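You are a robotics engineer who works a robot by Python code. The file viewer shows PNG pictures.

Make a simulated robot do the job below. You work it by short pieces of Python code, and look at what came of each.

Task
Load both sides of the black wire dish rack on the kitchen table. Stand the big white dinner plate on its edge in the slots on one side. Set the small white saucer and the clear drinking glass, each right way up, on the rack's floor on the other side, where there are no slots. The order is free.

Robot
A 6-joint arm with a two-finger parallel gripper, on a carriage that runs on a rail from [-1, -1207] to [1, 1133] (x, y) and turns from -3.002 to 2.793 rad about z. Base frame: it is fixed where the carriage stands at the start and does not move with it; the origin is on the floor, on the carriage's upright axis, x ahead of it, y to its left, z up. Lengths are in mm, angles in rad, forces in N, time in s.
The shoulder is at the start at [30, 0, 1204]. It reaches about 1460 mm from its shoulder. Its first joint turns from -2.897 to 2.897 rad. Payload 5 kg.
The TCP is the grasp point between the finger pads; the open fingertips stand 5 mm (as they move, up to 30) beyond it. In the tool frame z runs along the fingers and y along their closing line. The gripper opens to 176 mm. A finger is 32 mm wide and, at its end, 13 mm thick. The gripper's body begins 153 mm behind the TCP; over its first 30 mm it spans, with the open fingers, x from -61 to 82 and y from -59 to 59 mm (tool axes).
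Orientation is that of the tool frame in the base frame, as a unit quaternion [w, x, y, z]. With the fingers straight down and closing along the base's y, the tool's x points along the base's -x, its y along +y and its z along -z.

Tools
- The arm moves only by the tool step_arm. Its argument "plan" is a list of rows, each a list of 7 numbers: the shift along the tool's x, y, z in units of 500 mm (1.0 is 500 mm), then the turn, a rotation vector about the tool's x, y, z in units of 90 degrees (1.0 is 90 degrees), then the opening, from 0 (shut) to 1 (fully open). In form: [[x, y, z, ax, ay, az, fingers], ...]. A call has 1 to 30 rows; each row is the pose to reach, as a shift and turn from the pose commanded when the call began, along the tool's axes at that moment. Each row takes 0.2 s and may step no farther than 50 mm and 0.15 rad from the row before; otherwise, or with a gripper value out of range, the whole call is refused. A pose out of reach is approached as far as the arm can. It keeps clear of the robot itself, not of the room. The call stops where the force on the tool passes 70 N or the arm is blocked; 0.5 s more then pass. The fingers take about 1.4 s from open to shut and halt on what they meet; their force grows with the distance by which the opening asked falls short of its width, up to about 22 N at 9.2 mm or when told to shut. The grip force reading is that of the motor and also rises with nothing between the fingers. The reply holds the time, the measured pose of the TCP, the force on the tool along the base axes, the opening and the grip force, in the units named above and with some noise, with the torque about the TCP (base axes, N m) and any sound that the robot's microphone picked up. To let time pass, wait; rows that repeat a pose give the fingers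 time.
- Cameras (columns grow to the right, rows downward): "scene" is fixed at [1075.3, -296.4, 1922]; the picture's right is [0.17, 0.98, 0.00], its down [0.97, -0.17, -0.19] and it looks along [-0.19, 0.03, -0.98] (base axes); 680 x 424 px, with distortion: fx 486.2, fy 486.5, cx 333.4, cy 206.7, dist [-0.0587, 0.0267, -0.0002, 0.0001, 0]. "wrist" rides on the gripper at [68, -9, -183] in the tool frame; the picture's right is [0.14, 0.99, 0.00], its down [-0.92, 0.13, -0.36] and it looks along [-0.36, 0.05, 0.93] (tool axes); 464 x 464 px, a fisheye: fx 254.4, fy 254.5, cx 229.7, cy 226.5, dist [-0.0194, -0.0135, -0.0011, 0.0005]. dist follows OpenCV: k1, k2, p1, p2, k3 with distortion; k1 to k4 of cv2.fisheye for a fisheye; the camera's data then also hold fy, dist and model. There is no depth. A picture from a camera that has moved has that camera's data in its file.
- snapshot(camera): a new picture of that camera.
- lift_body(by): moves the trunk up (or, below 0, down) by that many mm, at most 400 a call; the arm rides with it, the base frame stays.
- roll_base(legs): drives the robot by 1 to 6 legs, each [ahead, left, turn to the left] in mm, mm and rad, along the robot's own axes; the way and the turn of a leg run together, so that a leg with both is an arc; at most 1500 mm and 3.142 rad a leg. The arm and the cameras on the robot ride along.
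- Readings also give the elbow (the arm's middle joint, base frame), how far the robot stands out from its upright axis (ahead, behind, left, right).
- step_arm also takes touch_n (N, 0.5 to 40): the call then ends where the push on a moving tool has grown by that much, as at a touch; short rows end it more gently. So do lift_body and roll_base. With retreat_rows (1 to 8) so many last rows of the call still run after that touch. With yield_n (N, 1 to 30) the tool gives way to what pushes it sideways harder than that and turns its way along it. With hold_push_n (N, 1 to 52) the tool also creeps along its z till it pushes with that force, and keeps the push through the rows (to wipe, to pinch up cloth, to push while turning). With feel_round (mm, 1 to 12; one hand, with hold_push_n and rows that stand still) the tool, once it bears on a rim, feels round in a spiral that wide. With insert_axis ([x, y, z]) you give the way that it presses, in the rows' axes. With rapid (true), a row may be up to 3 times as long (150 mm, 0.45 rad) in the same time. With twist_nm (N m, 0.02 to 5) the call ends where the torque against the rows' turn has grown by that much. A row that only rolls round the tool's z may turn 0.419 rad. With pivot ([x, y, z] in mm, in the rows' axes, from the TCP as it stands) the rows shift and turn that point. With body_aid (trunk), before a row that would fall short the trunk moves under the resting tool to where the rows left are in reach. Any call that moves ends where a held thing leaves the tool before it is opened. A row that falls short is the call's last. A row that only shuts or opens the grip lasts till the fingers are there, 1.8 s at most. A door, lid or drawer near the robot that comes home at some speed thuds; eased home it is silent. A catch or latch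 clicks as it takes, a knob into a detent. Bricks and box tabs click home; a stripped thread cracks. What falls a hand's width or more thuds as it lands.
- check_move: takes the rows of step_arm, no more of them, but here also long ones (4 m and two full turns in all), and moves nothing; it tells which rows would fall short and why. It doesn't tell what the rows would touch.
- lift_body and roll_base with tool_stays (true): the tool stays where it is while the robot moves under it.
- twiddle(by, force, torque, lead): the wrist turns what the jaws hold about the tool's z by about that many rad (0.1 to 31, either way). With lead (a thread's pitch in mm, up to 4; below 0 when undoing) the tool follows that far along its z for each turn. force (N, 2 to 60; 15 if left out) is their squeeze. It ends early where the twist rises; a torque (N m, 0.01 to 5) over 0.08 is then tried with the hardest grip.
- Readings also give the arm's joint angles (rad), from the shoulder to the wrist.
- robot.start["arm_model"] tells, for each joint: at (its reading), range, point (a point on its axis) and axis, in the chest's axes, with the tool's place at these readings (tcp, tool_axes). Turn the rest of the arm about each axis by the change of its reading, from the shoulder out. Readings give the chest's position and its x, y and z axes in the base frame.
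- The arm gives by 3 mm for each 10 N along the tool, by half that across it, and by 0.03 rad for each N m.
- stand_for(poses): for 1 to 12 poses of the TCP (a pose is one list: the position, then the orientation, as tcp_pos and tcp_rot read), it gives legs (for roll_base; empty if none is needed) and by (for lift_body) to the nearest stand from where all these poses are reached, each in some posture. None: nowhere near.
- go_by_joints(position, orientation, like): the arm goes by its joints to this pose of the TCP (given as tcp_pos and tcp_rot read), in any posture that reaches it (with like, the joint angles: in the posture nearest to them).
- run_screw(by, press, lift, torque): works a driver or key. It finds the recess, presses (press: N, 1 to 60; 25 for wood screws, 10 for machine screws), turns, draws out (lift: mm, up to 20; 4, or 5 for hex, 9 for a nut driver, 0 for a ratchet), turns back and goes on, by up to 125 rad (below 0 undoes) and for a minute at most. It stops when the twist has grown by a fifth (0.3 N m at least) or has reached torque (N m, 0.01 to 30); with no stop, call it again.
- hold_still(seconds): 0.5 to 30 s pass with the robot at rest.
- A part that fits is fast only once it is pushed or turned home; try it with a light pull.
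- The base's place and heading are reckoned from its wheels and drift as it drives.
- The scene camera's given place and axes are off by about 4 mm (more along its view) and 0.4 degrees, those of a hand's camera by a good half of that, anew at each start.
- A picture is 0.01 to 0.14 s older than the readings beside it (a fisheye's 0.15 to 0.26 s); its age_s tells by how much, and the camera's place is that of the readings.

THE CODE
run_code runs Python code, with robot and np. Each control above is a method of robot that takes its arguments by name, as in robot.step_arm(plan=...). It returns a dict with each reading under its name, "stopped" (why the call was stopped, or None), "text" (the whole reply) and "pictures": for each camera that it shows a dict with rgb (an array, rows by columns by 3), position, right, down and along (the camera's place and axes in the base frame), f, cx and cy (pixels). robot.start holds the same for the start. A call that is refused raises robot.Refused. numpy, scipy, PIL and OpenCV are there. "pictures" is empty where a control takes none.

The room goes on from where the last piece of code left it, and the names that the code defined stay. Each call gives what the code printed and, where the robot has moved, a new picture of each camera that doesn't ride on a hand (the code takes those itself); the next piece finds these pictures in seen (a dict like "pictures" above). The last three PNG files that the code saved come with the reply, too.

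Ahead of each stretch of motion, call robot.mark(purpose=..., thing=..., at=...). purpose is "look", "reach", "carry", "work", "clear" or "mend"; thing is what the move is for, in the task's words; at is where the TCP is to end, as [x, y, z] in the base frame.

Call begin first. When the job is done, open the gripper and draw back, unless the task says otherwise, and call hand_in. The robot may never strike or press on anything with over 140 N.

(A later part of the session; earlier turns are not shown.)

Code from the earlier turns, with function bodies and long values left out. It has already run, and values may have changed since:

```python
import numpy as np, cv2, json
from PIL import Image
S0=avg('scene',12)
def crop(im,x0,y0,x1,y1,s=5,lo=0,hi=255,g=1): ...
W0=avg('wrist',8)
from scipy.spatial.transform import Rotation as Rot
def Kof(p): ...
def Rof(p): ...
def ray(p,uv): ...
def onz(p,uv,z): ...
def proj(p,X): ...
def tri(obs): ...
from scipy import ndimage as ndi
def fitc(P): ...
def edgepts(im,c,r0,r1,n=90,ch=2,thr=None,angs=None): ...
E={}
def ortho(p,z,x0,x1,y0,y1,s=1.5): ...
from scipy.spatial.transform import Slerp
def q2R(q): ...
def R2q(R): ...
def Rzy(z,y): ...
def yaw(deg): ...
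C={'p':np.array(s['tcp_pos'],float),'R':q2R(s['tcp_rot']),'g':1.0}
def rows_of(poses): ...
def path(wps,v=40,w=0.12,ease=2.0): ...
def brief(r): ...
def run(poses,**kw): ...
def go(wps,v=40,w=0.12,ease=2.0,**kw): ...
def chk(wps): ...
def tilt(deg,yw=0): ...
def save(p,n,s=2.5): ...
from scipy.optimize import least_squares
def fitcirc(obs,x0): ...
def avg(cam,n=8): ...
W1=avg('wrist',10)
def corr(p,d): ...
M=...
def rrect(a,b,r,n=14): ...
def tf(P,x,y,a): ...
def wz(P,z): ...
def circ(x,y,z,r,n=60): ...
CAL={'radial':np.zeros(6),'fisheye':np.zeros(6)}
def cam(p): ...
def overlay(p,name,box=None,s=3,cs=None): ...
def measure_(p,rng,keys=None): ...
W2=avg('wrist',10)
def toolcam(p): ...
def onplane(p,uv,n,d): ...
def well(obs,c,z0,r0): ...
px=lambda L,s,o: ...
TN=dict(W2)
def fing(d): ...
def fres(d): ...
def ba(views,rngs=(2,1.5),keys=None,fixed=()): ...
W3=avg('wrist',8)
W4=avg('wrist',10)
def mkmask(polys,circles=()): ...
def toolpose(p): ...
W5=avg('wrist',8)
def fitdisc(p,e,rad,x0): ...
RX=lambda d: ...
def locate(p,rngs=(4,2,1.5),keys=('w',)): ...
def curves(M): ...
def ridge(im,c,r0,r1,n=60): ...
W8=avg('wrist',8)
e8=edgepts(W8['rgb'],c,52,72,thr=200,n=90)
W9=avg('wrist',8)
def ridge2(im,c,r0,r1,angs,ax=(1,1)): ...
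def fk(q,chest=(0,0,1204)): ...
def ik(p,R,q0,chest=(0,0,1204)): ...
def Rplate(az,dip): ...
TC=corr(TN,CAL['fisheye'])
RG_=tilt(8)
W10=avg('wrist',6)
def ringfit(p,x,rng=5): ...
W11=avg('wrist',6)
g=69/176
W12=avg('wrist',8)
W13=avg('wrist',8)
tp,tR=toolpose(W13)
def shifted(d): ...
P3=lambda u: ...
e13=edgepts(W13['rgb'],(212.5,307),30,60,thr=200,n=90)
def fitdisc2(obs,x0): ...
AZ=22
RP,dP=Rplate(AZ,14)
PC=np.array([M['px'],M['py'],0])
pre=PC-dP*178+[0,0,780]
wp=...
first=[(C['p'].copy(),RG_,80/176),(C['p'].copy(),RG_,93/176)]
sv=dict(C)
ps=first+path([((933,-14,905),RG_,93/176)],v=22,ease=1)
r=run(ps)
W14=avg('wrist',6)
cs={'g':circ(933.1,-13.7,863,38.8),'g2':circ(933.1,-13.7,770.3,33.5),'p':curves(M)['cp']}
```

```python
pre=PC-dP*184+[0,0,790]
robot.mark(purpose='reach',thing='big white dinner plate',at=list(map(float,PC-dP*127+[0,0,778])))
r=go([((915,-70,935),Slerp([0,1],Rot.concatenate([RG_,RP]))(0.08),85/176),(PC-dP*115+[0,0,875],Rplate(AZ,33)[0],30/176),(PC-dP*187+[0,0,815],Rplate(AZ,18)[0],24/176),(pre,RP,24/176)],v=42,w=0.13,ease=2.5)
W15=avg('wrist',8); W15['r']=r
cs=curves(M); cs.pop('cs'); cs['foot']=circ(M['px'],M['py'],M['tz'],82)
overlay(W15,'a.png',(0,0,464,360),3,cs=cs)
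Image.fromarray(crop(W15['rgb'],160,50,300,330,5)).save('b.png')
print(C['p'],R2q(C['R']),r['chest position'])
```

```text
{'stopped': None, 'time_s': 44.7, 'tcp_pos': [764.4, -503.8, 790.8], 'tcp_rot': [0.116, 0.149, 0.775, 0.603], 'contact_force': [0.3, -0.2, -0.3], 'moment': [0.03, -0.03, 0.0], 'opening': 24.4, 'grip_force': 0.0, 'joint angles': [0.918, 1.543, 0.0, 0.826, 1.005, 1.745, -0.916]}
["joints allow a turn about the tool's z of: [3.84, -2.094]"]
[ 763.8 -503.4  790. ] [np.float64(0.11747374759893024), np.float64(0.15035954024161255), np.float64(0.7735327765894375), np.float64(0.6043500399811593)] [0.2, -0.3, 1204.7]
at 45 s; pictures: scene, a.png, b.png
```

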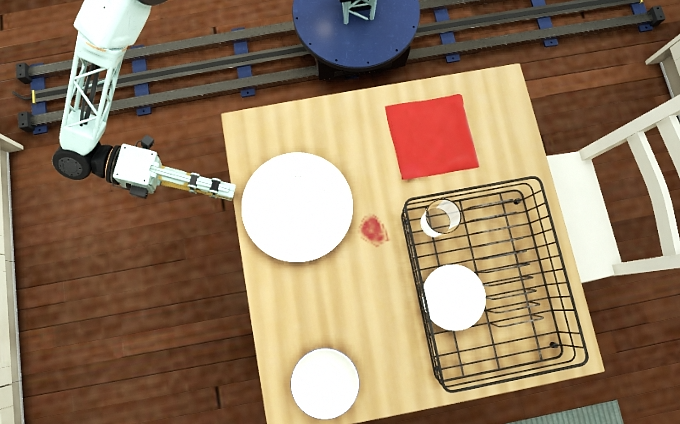

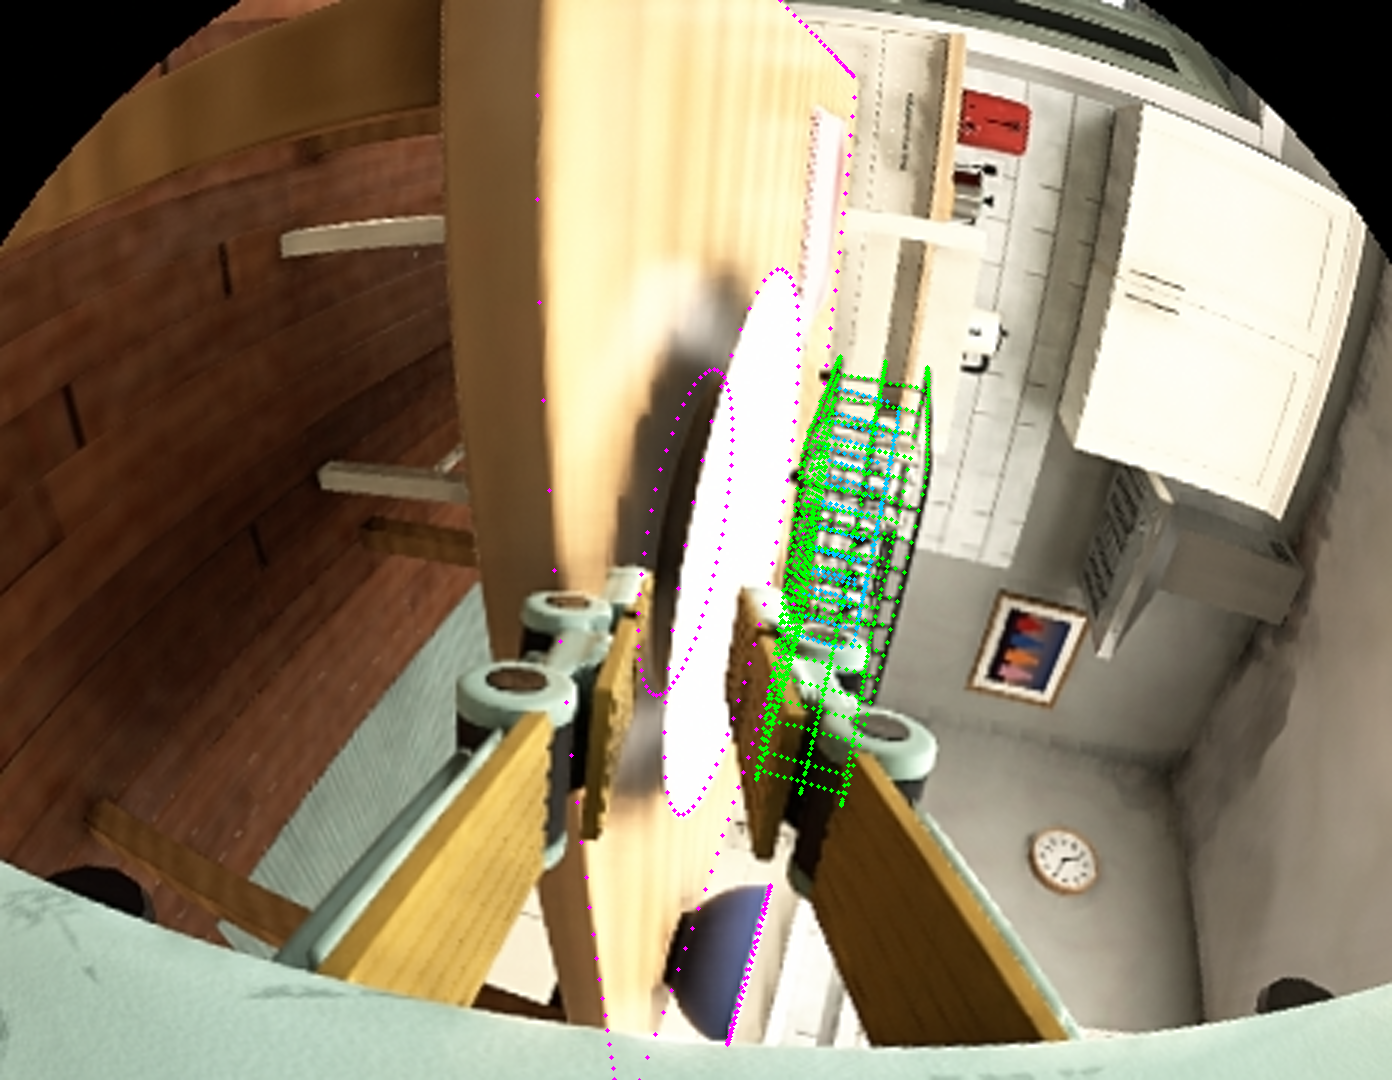

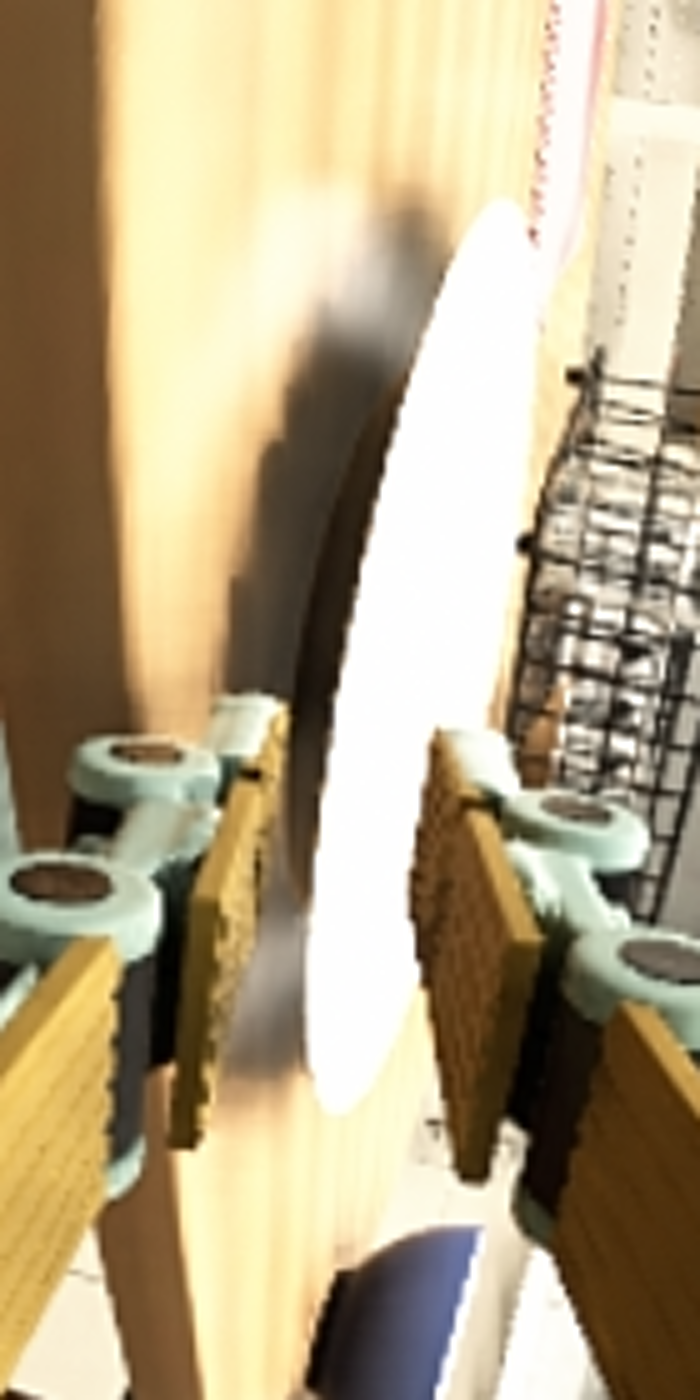

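```python
fg15=[[(255,965),(440,760),(445,665),(510,590),(610,555),(662,560),(655,650),(615,850),(560,880),(480,1010)],[(715,700),(728,575),(880,630),(950,730),(1100,1045),(860,1045),(745,870)]]
W15['mask']=mkmask(fg15); W15['skip']=('cs','w','cb','t1','t2','t3')
for p in (W9,W10,W12,W14): p['skip']=('cs','cb','t2')
W12['mask']=np.maximum(W12['mask'],mkmask([],[((643,866),(165,120))])); W14['mask']=np.maximum(W14['mask'],mkmask([],[((643,858),(165,120))])); W10['mask']=np.maximum(W9['mask'],mkmask([],[((1320,720),(100,140))]))
V2=[S0,W0,W1,W2,W3,W4,W9,W10,W12,W14,W15]
ba(V2,(3,1.5))
tp,tR=toolpose(W15); print(tp,np.round(np.degrees((tR*C['R'].inv()).as_rotvec()),2).tolist())
TC=corr(TN,CAL['fisheye'])
print(onplane(TC,px([(290,705),(275,697),(220,697),(437,730),(510,738)],5,(160,50)),(1,0,0),15.3))
print(onplane(TC,px([(290,705),(275,697),(220,697),(437,730),(510,738)],5,(160,50)),(0,0,1),29))
ft=onz(cam(W15),px([(402,378),(355,440),(320,540),(297,660),(287,790),(291,870),(305,903)],5,(160,50)),M['tz']); print(np.hypot(ft[:,0]-M['px'],ft[:,1]-M['py']))
Image.fromarray(crop(W15['rgb'],190,80,280,280,7,hi=120)).save('b.png')
```

```text
3 [801, 48, 382, 314, 150, 303, 247, 127, 217, 201, 38] 113.5 [0.31, 0.47]
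1.5 [808, 48, 382, 312, 148, 302, 249, 130, 216, 200, 37] 105.0 [0.32, 0.48]
tz=746.0(0.7) tx=951.1(0.5) ty=-88.4(0.6) ta=-0.1(0.1) thx=398.6(0.7) thy=398.8(0.7) px=833.3(0.4) py=-333.3(0.5) pz=773.4(0.7) pr=134.1(0.3) sx=1084.6(0.4) sy=-289.7(0.4) sz=857.8(0.8) sr=74.6(0.2) bx=1240.6(0.6) by=-339.0(0.5) bz=816.2(0.9) br=73.3(0.3) rx=1091.5(0.5) ry=61.2(0.6) ra=-0.1(0.1) a0=201.5(0.3) b0=151.6(0.3) z0=769.5(0.8) a1=205.2(0.3) b1=155.5(0.3) z1=821.5(0.8) a2=207.0(0.4) b2=157.2(0.3) z2=869.6(0.8) cr=18.6(0.5) u0=-175.1(0.3) du=30.0(0.0) u10=145.1(0.3) u11=175.1(0.3) zc=769.8(0.8) v0=-87.8(0.4) v1=-2.9(0.3) v2=99.8(0.4) zl=766.2(0.9) l0=-3.4(0.5) l1=-3.3(0.4) l2=99.2(0.8) l3=99.5(0.8) lz=844.1(0.9) ll=6.1(0.2) wb=150.1(0.4) wt=157.2(0.4) lo=-0.2(0.3)
{'radial': [2.55, 2.96, 1.24, 0.3, 0.35, 0.41], 'fisheye': [-0.04, 2.49, 0.58, 0.07, 0.04, 0.02]} [[0.36, 0.33, 0.09, -0.12, 0.16, 0.01], [-0.83, -0.32, 0.62, 0.49, 0.12, -0.11], [-1.03, 0.15, -2.03, -0.17, 0.05, 0.25], [0.14, -0.53, -0.55, -0.03, -0.13, -0.08], [0.55, -0.17, -0.2, 0.0, 0.09, 0.03], [1.11, -0.71, 0.68, -0.04, 0.05, -0.02], [0.77, -0.61, -0.6, 0.07, 0.2, 0.08], [0.73, 0.06, 1.05, 0.01, 0.04, -0.02], [0.47, -1.34, 0.18, 0.01, 0.01, -0.0], [-0.1, 0.2, -0.08, -0.01, -0.03, -0.1]]
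[ 763.9 -504.8  789.8] [-0.22, 0.07, 0.27]
[[ 15.3 -12.1  26.8]
 [ 15.3 -14.9  31.3]
 [ 15.3 -24.   26.1]
 [ 15.3  12.9  23.3]
 [ 15.3  25.7  25.1]]
[[ 14.8 -12.1  29. ]
 [ 15.8 -14.9  29. ]
 [ 14.6 -24.2  29. ]
 [ 13.9  13.5  29. ]
 [ 14.4  26.3  29. ]]
[79.9 71.3 69.  66.3 67.  73.4 80. ]
at 45 s; pictures: b.png
```

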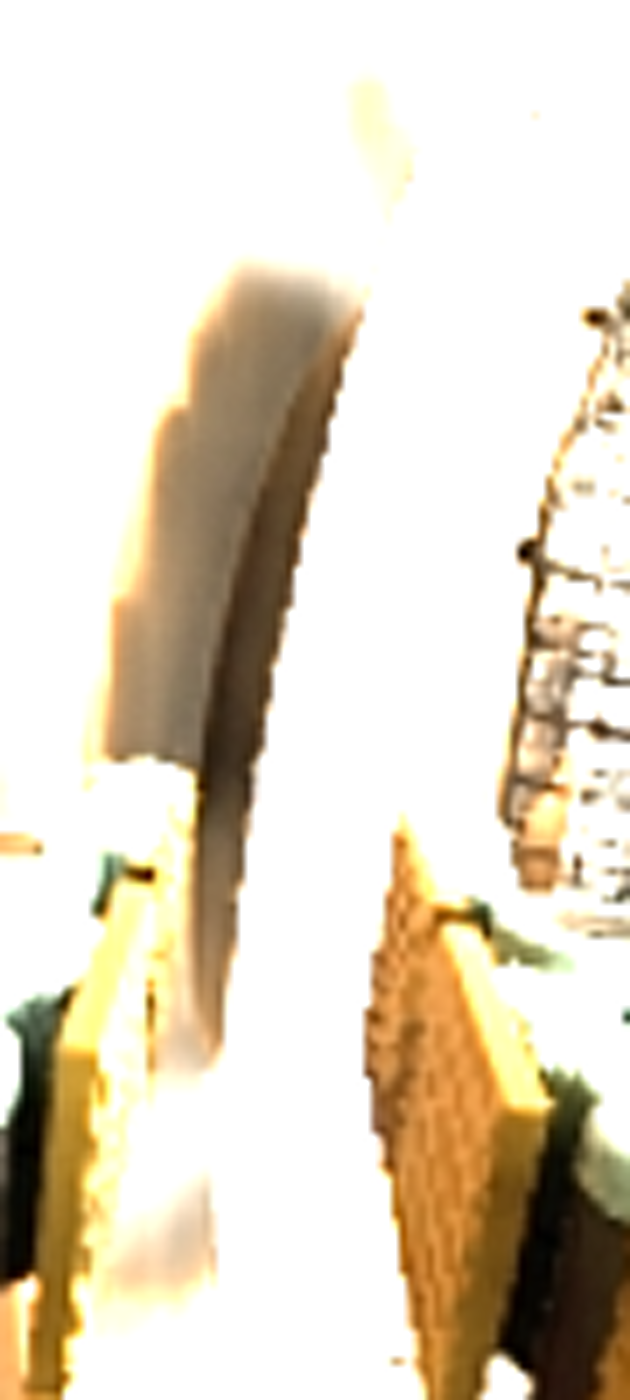

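```python
for z in(742,745,748,751):
    cc=[]
    for p in(S0,W1,W4,W5,W8,W9,W10,W11):
        o=ortho(cam(p),z,875,975,-205,-125,1); w=np.clip((o[...,0]-o[...,1])/(o[...,0]+1),0,1); t=(np.median(w)+np.percentile(w,97))/2
        m=(w>t)&(o[...,0]>110); lab,n=ndi.label(m); m=lab==(1+np.argmax(np.bincount(lab.ravel())[1:])); m=ndi.binary_fill_holes(m)
        cc.append(ndi.center_of_mass(m))
    cc=np.array(cc); print(z,np.round(cc.std(0),2).tolist(),np.round(cc-cc.mean(0),1).tolist())
```

```text
742 [2.33, 3.16] [[1.3, -1.2], [4.6, 1.6], [-1.6, -3.6], [-3.6, -3.7], [-2.0, -2.6], [0.2, 0.7], [0.5, 3.0], [0.4, 5.7]]
745 [1.31, 1.81] [[0.8, -0.7], [2.5, 0.6], [-0.8, -2.0], [-2.1, -1.9], [-1.2, -1.3], [0.1, 0.2], [0.3, 1.3], [0.4, 3.8]]
748 [0.29, 0.74] [[0.1, -0.4], [0.4, -0.3], [0.0, -0.7], [-0.5, -0.1], [-0.5, 0.1], [0.1, -0.3], [0.1, -0.2], [0.3, 1.9]]
751 [0.82, 1.14] [[-0.6, 0.0], [-1.8, -1.2], [0.8, 0.8], [1.1, 1.6], [0.2, 1.4], [0.0, -0.8], [-0.1, -1.8], [0.3, 0.0]]
at 45 s; pictures: none, as the robot has not moved
```

```python
TZ=748.3; PC=np.array([M['px'],M['py'],0]); C['p']=np.array([763.9,-504.4,790.0])
robot.mark(purpose='reach',thing='big white dinner plate',at=list(map(float,PC-dP*126+[0,0,781])))
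r=go([(PC-dP*166+[0,0,781.2],RP,24/176),(PC-dP*125+[0,0,781],RP,24/176)],v=5,ease=1,touch_n=2.5)
W16=avg('wrist',8); W16['r']=r; W16['mask']=W15['mask']; W16['skip']=W15['skip']; S16=avg('scene',6)
cs=curves(M); cs={k:cs[k] for k in('cp','t0','cb','w_rim2')}
overlay(W16,'a.png',(0,0,464,360),3,cs=cs)
print((PC-np.array(r['tcp_pos']))@dP)
e=edgepts(S16['rgb'],(297,207),50,61,thr=185,angs=np.radians(np.arange(-140,170,5))); print(fitc(onz(cam(S16),e,773.4)),fitc(onz(cam(S0),E['plate'],773.4)))
```

```text
{'stopped': "stopped in row 5: the force on the tool changed by as much as was asked; the commanded pose now lies on the row's line, as far along as the tool got", 'time_s': 46.2, 'tcp_pos': [768.2, -495.3, 783.6], 'tcp_rot': [0.115, 0.15, 0.776, 0.602], 'contact_force': [0.2, -1.1, 0.2], 'moment': [-0.01, -0.02, 0.01], 'opening': 24.4, 'grip_force': 0.1, 'joint angles': [0.909, 1.545, 0.0, 0.838, 1.011, 1.73, -0.925]}
["joints allow a turn about the tool's z of: [3.84, -2.094]", "stopped in row 5: the force on the tool changed by as much as was asked; the commanded pose now lies on the row's line, as far along as the tool got"]
174.57122244231863
(array([ 832.4, -333.3]), np.float64(135.1927632272989), np.float64(0.45563996360451)) (array([ 832.4, -333.3]), np.float64(135.1519318694173), np.float64(0.3839115685879949))
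at 46 s; pictures: scene, a.png
```

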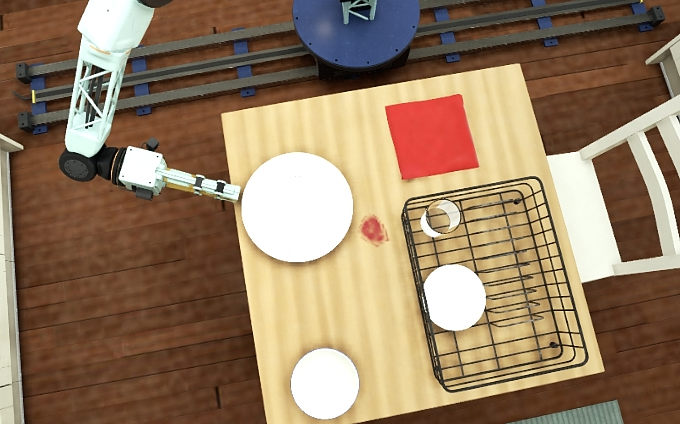

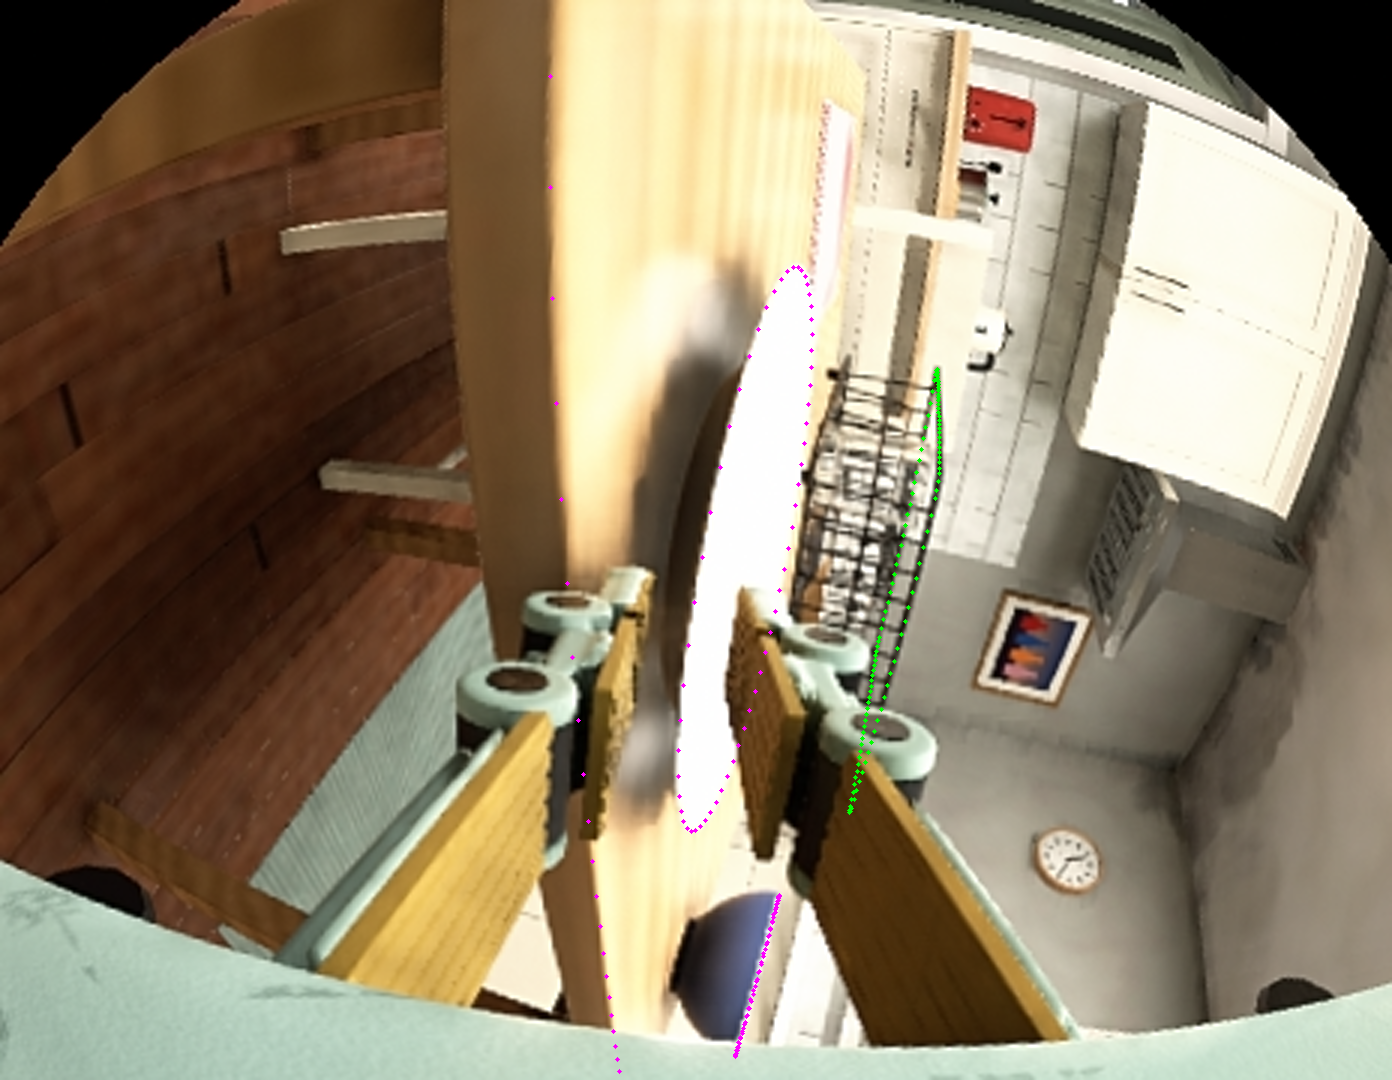

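```python
locate(W16,keys=('cp','t0')); print(toolpose(W16)[0])
C.update(p=np.array([768.0,-495.2,783.6]),R=RP)
robot.mark(purpose='reach',thing='big white dinner plate',at=list(map(float,PC-dP*127+[0,0,784])))
r=go([(PC-dP*170+[0,0,784.3],RP,24/176),(PC-dP*127+[0,0,784.3],RP,24/176)],v=5,ease=1,touch_n=2.5)
W17=avg('wrist',8); W17['r']=r; W17['mask']=W15['mask']; W17['skip']=W15['skip']; S17=avg('scene',6)
overlay(W17,'a.png',(0,0,464,360),3,cs=cs)
print((PC-np.array(r['tcp_pos']))@dP)
e=edgepts(S17['rgb'],(297,207),50,61,thr=185,angs=np.radians(np.arange(-140,170,5))); print(fitc(onz(cam(S17),e,773.4)))
```

```text
loc 31 3.9 [0.34, 0.3, 0.03, -0.07, 0.01, -0.08]
[ 768.6 -494.9  783. ]
{'stopped': "stopped in row 3: the force on the tool changed by as much as was asked; the commanded pose now lies on the row's line, as far along as the tool got", 'time_s': 47.3, 'tcp_pos': [769.6, -493.1, 783.9], 'tcp_rot': [0.115, 0.15, 0.776, 0.602], 'contact_force': [0.3, -0.1, 0.0], 'moment': [0.01, 0.0, 0.0], 'opening': 23.9, 'grip_force': 0.1, 'joint angles': [0.908, 1.543, 0.0, 0.843, 1.011, 1.726, -0.927]}
["joints allow a turn about the tool's z of: [3.84, -2.094]", "stopped in row 3: the force on the tool changed by as much as was asked; the commanded pose now lies on the row's line, as far along as the tool got"]
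172.00696873148942
(array([ 832.4, -333.3]), np.float64(135.19220764712327), np.float64(0.4561312737844209))
at 47 s; pictures: scene, a.png
```

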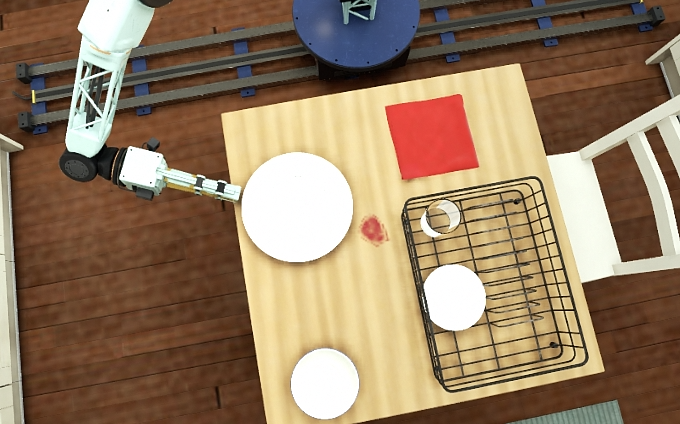

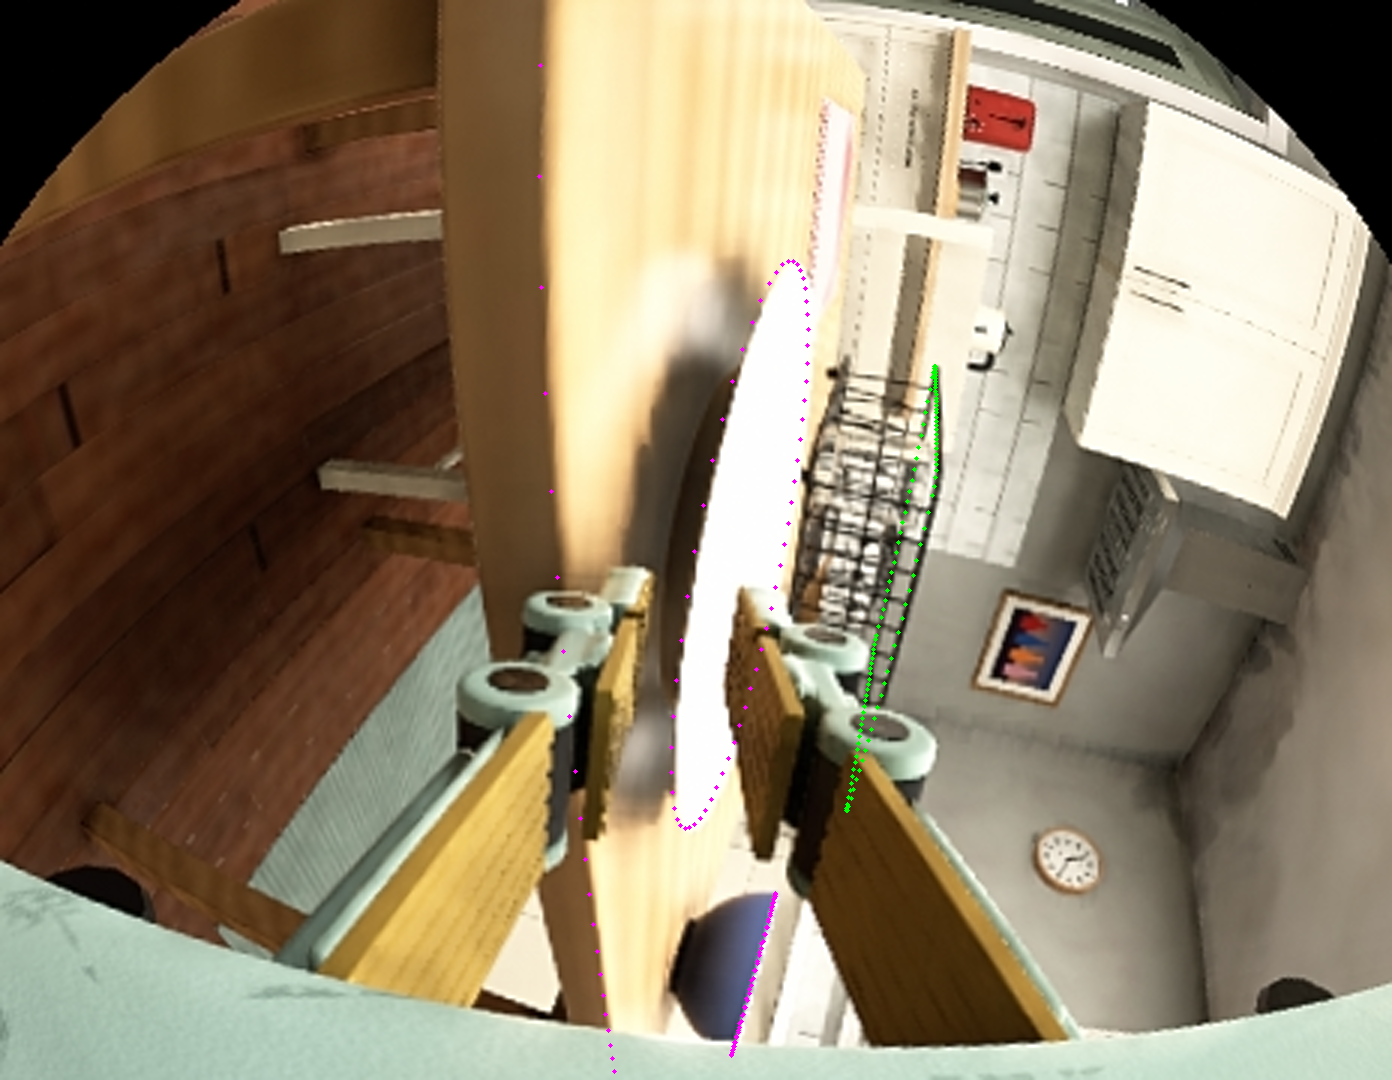

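```python
C.update(p=np.array([769.4,-493.0,783.8]),R=RP)
RP,dP=Rplate(AZ,16.5)
robot.mark(purpose='reach',thing='big white dinner plate',at=list(map(float,PC-dP*133+[0,0,786])))
ps=[(PC-dP*171+[0,0,786.2],RP,24/176)]+[(PC-dP*x+[0,0,786.0],RP,24/176) for x in(167,162,157,152,147,143,139,136,133)]
r=run(ps,touch_n=4)
W17=avg('wrist',8); W17['r']=r; W17['mask']=W15['mask']; W17['skip']=W15['skip']; S17=avg('scene',6)
overlay(W17,'a.png',(0,0,464,360),3,cs=cs)
print((PC-np.array(r['tcp_pos']))@dP)
e=edgepts(S17['rgb'],(297,207),50,61,thr=185,angs=np.radians(np.arange(-140,170,5))); print(fitc(onz(cam(S17),e,773.4)))
```

```text
{'stopped': None, 'time_s': 49.7, 'tcp_pos': [782.4, -456.3, 785.5], 'tcp_rot': [0.113, 0.151, 0.787, 0.588], 'contact_force': [0.7, -0.5, 0.3], 'moment': [0.01, -0.02, -0.02], 'opening': 24.5, 'grip_force': 0.1, 'joint angles': [0.869, 1.485, 0.0, 0.969, 1.012, 1.637, -0.974]}
["joints allow a turn about the tool's z of: [3.84, -1.92]"]
133.091638487708
(array([ 832.4, -333.3]), np.float64(135.19481825261354), np.float64(0.45244732610366034))
at 50 s; pictures: scene, a.png
```

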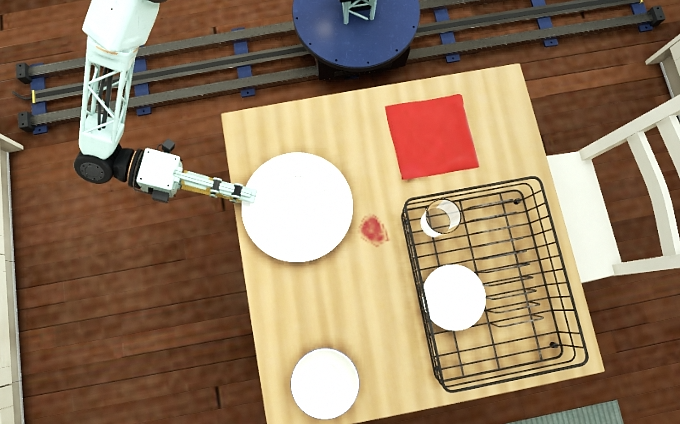

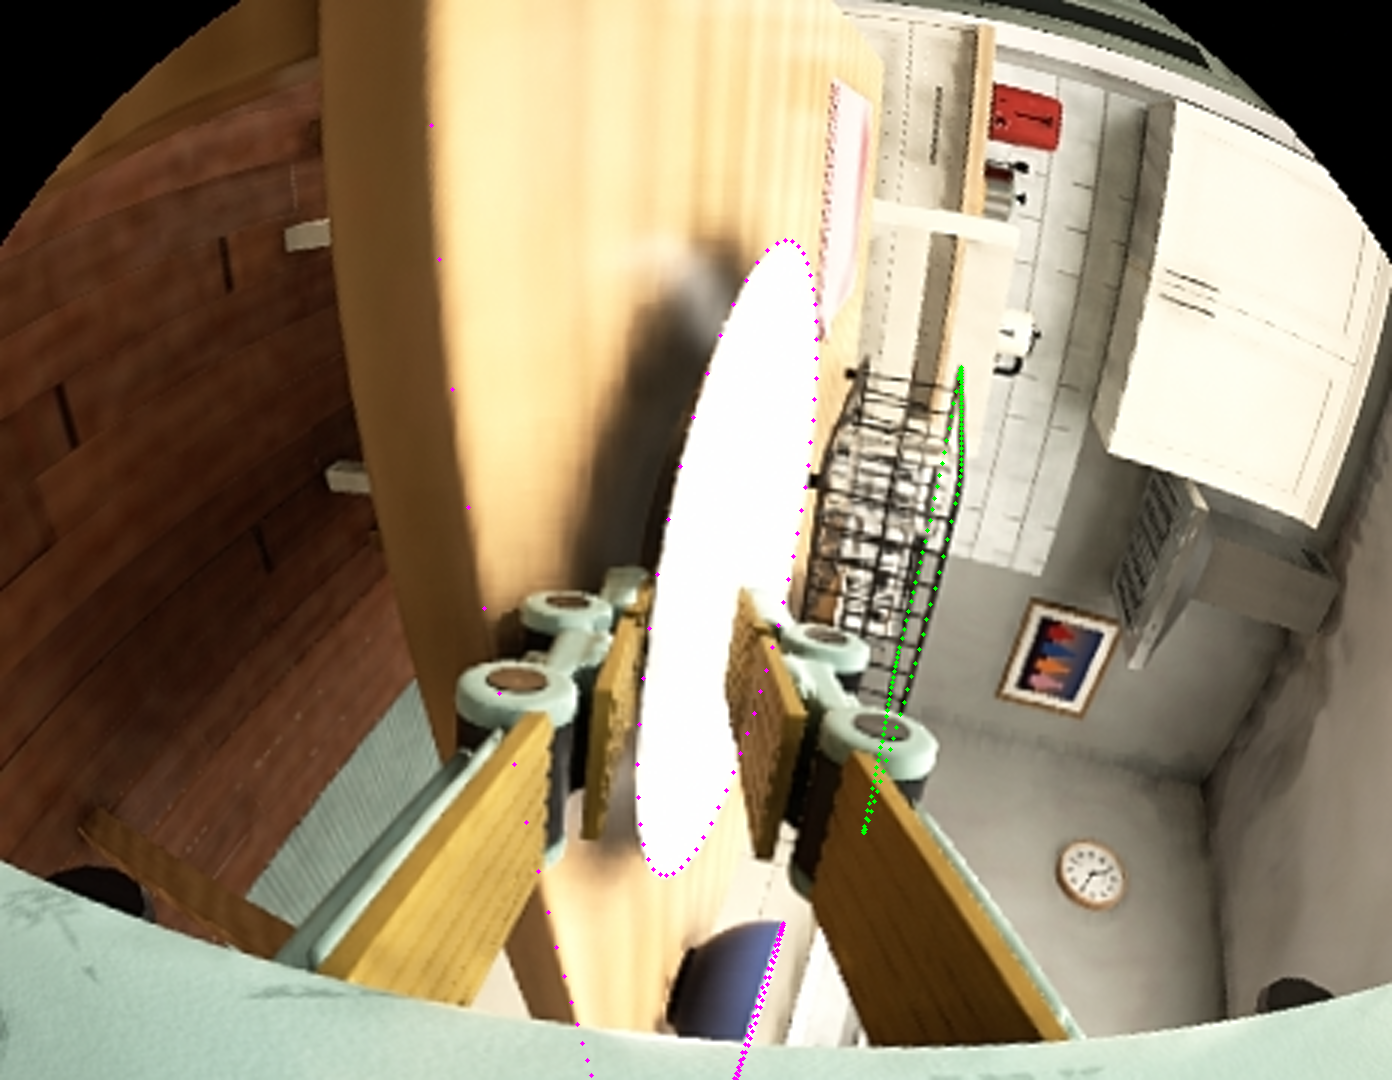

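```python
r=run([(C['p'].copy(),RP,12/176),(C['p'].copy(),RP,0.0),(C['p'].copy(),RP,0.0)])
W18=avg('wrist',8); W18['r']=r
overlay(W18,'a.png',(0,0,464,360),3,cs=cs)
```

```text
{'stopped': None, 'time_s': 51.5, 'tcp_pos': [783.5, -456.7, 787.1], 'tcp_rot': [0.111, 0.151, 0.788, 0.586], 'contact_force': [1.0, 1.3, -0.4], 'moment': [-0.09, 0.07, 0.03], 'opening': 2.9, 'grip_force': 17.0, 'joint angles': [0.869, 1.484, 0.0, 0.969, 1.009, 1.637, -0.972]}
['mean force: [0.2, 0.36, -0.54]', "joints allow a turn about the tool's z of: [3.84, -1.92]"]
at 52 s; pictures: scene, a.png
```

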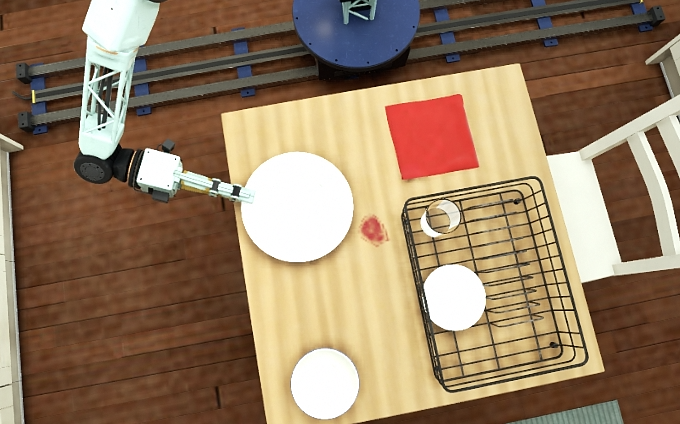

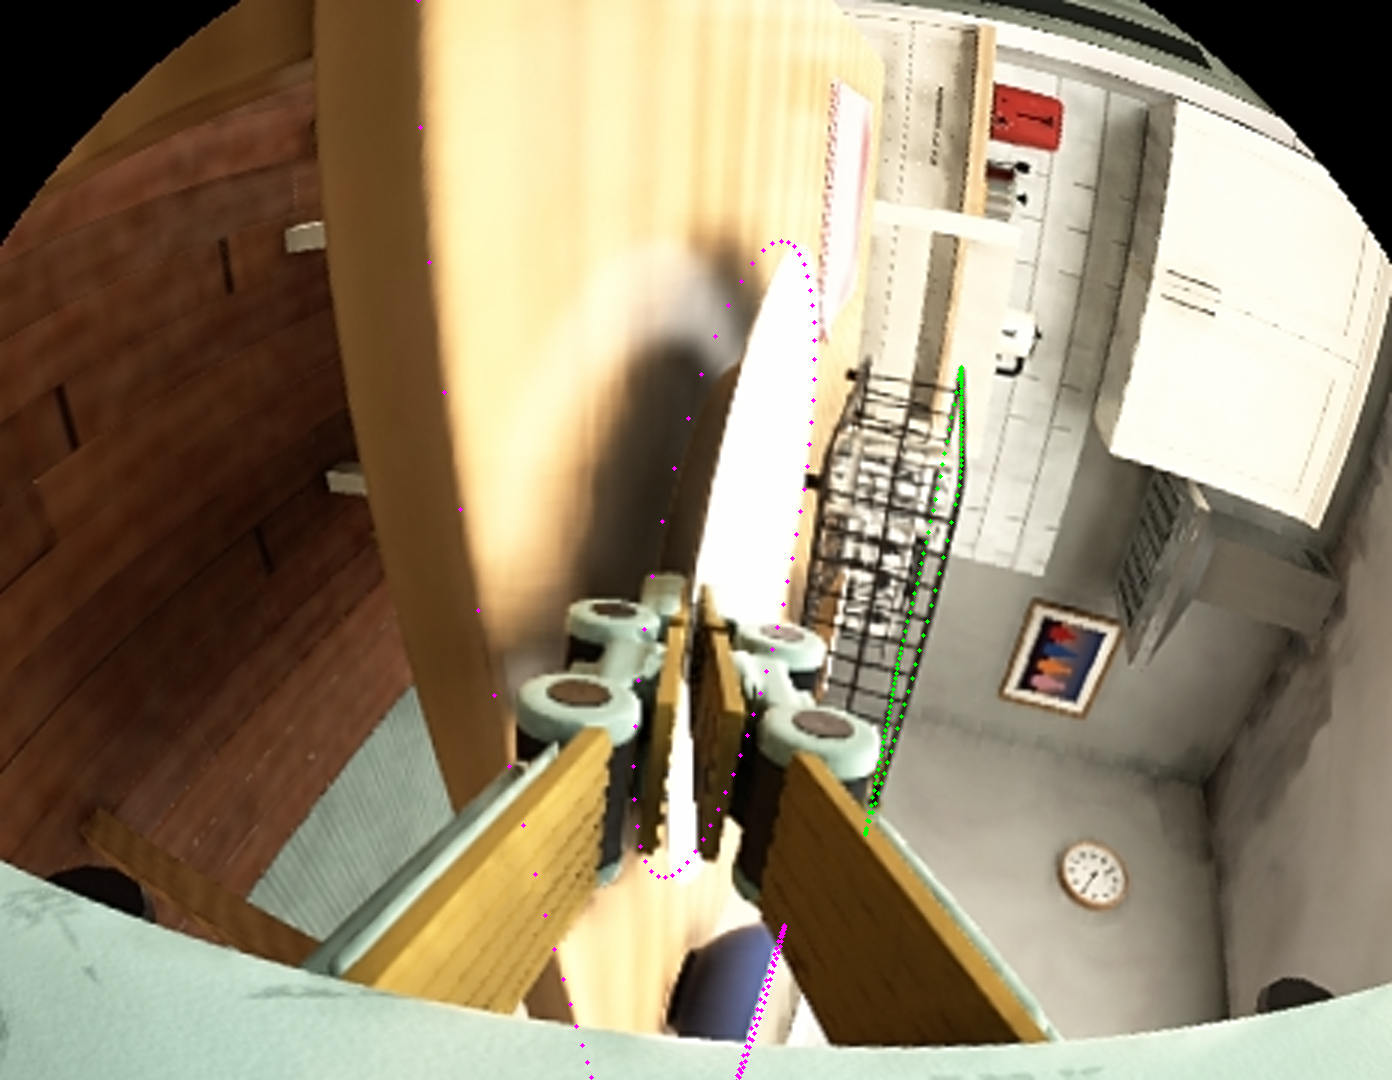

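```python
def rot2(p,c,a):
    a=np.radians(a); d=np.array(p,float)-c; return c+np.array([d[0]*np.cos(a)+d[1]*np.sin(a),-d[0]*np.sin(a)+d[1]*np.cos(a)])
F=np.array([80.,0]); a0=2.9; t0=rot2((-133,786-749),F,-a0); rim=np.array([133.5,22.5]); a1=np.degrees(np.arctan2(22.5,53.5)); F2=rot2(rim,F,a1)
def arc(a):
    t=rot2(t0,F,min(a,a1))
    if a>a1: t=rot2(t,F2,a-a1)
    ex=np.interp(a,[0,35,55,70,88],[0,0.5,3,12,40])
    return (PC+dP*t[0]+[0,0,749+t[1]+ex],Rplate(AZ,16.5+a-a0)[0],0.0)
A=[4.5,7,10.5,14.5,18.5,22.5,26.5,31,35.5,40,45,50,55,60,65,70,75,79.5,83.5,86.5,88]
ps=[arc(a) for a in A]; print(ps[0][0],ps[-1][0]); chk(ps)
robot.mark(purpose='carry',thing='big white dinner plate',at=[1020,85,1040])
r=run(ps)
W19=avg('wrist',8); W19['r']=r; S19=avg('scene',8)
save(W19,'a.png',3); Image.fromarray(crop(S19['rgb'],280,100,480,320,5)).save('b.png')
```

```text
[ 783.9 -455.6  792. ] [ 882.9 -210.6 1057.1]
every row is in reach
{'stopped': None, 'time_s': 56.2, 'tcp_pos': [882.4, -211.8, 1056.9], 'tcp_rot': [-0.022, 0.189, 0.977, -0.099], 'contact_force': [0.3, 0.6, -6.8], 'moment': [0.06, -0.07, -0.01], 'opening': 2.9, 'grip_force': 16.8, 'joint angles': [0.168, 0.784, 0.0, 1.44, -0.237, 0.979, 0.353]}
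["joints allow a turn about the tool's z of: [2.618, -3.316]"]
at 56 s; pictures: scene, a.png, b.png
```

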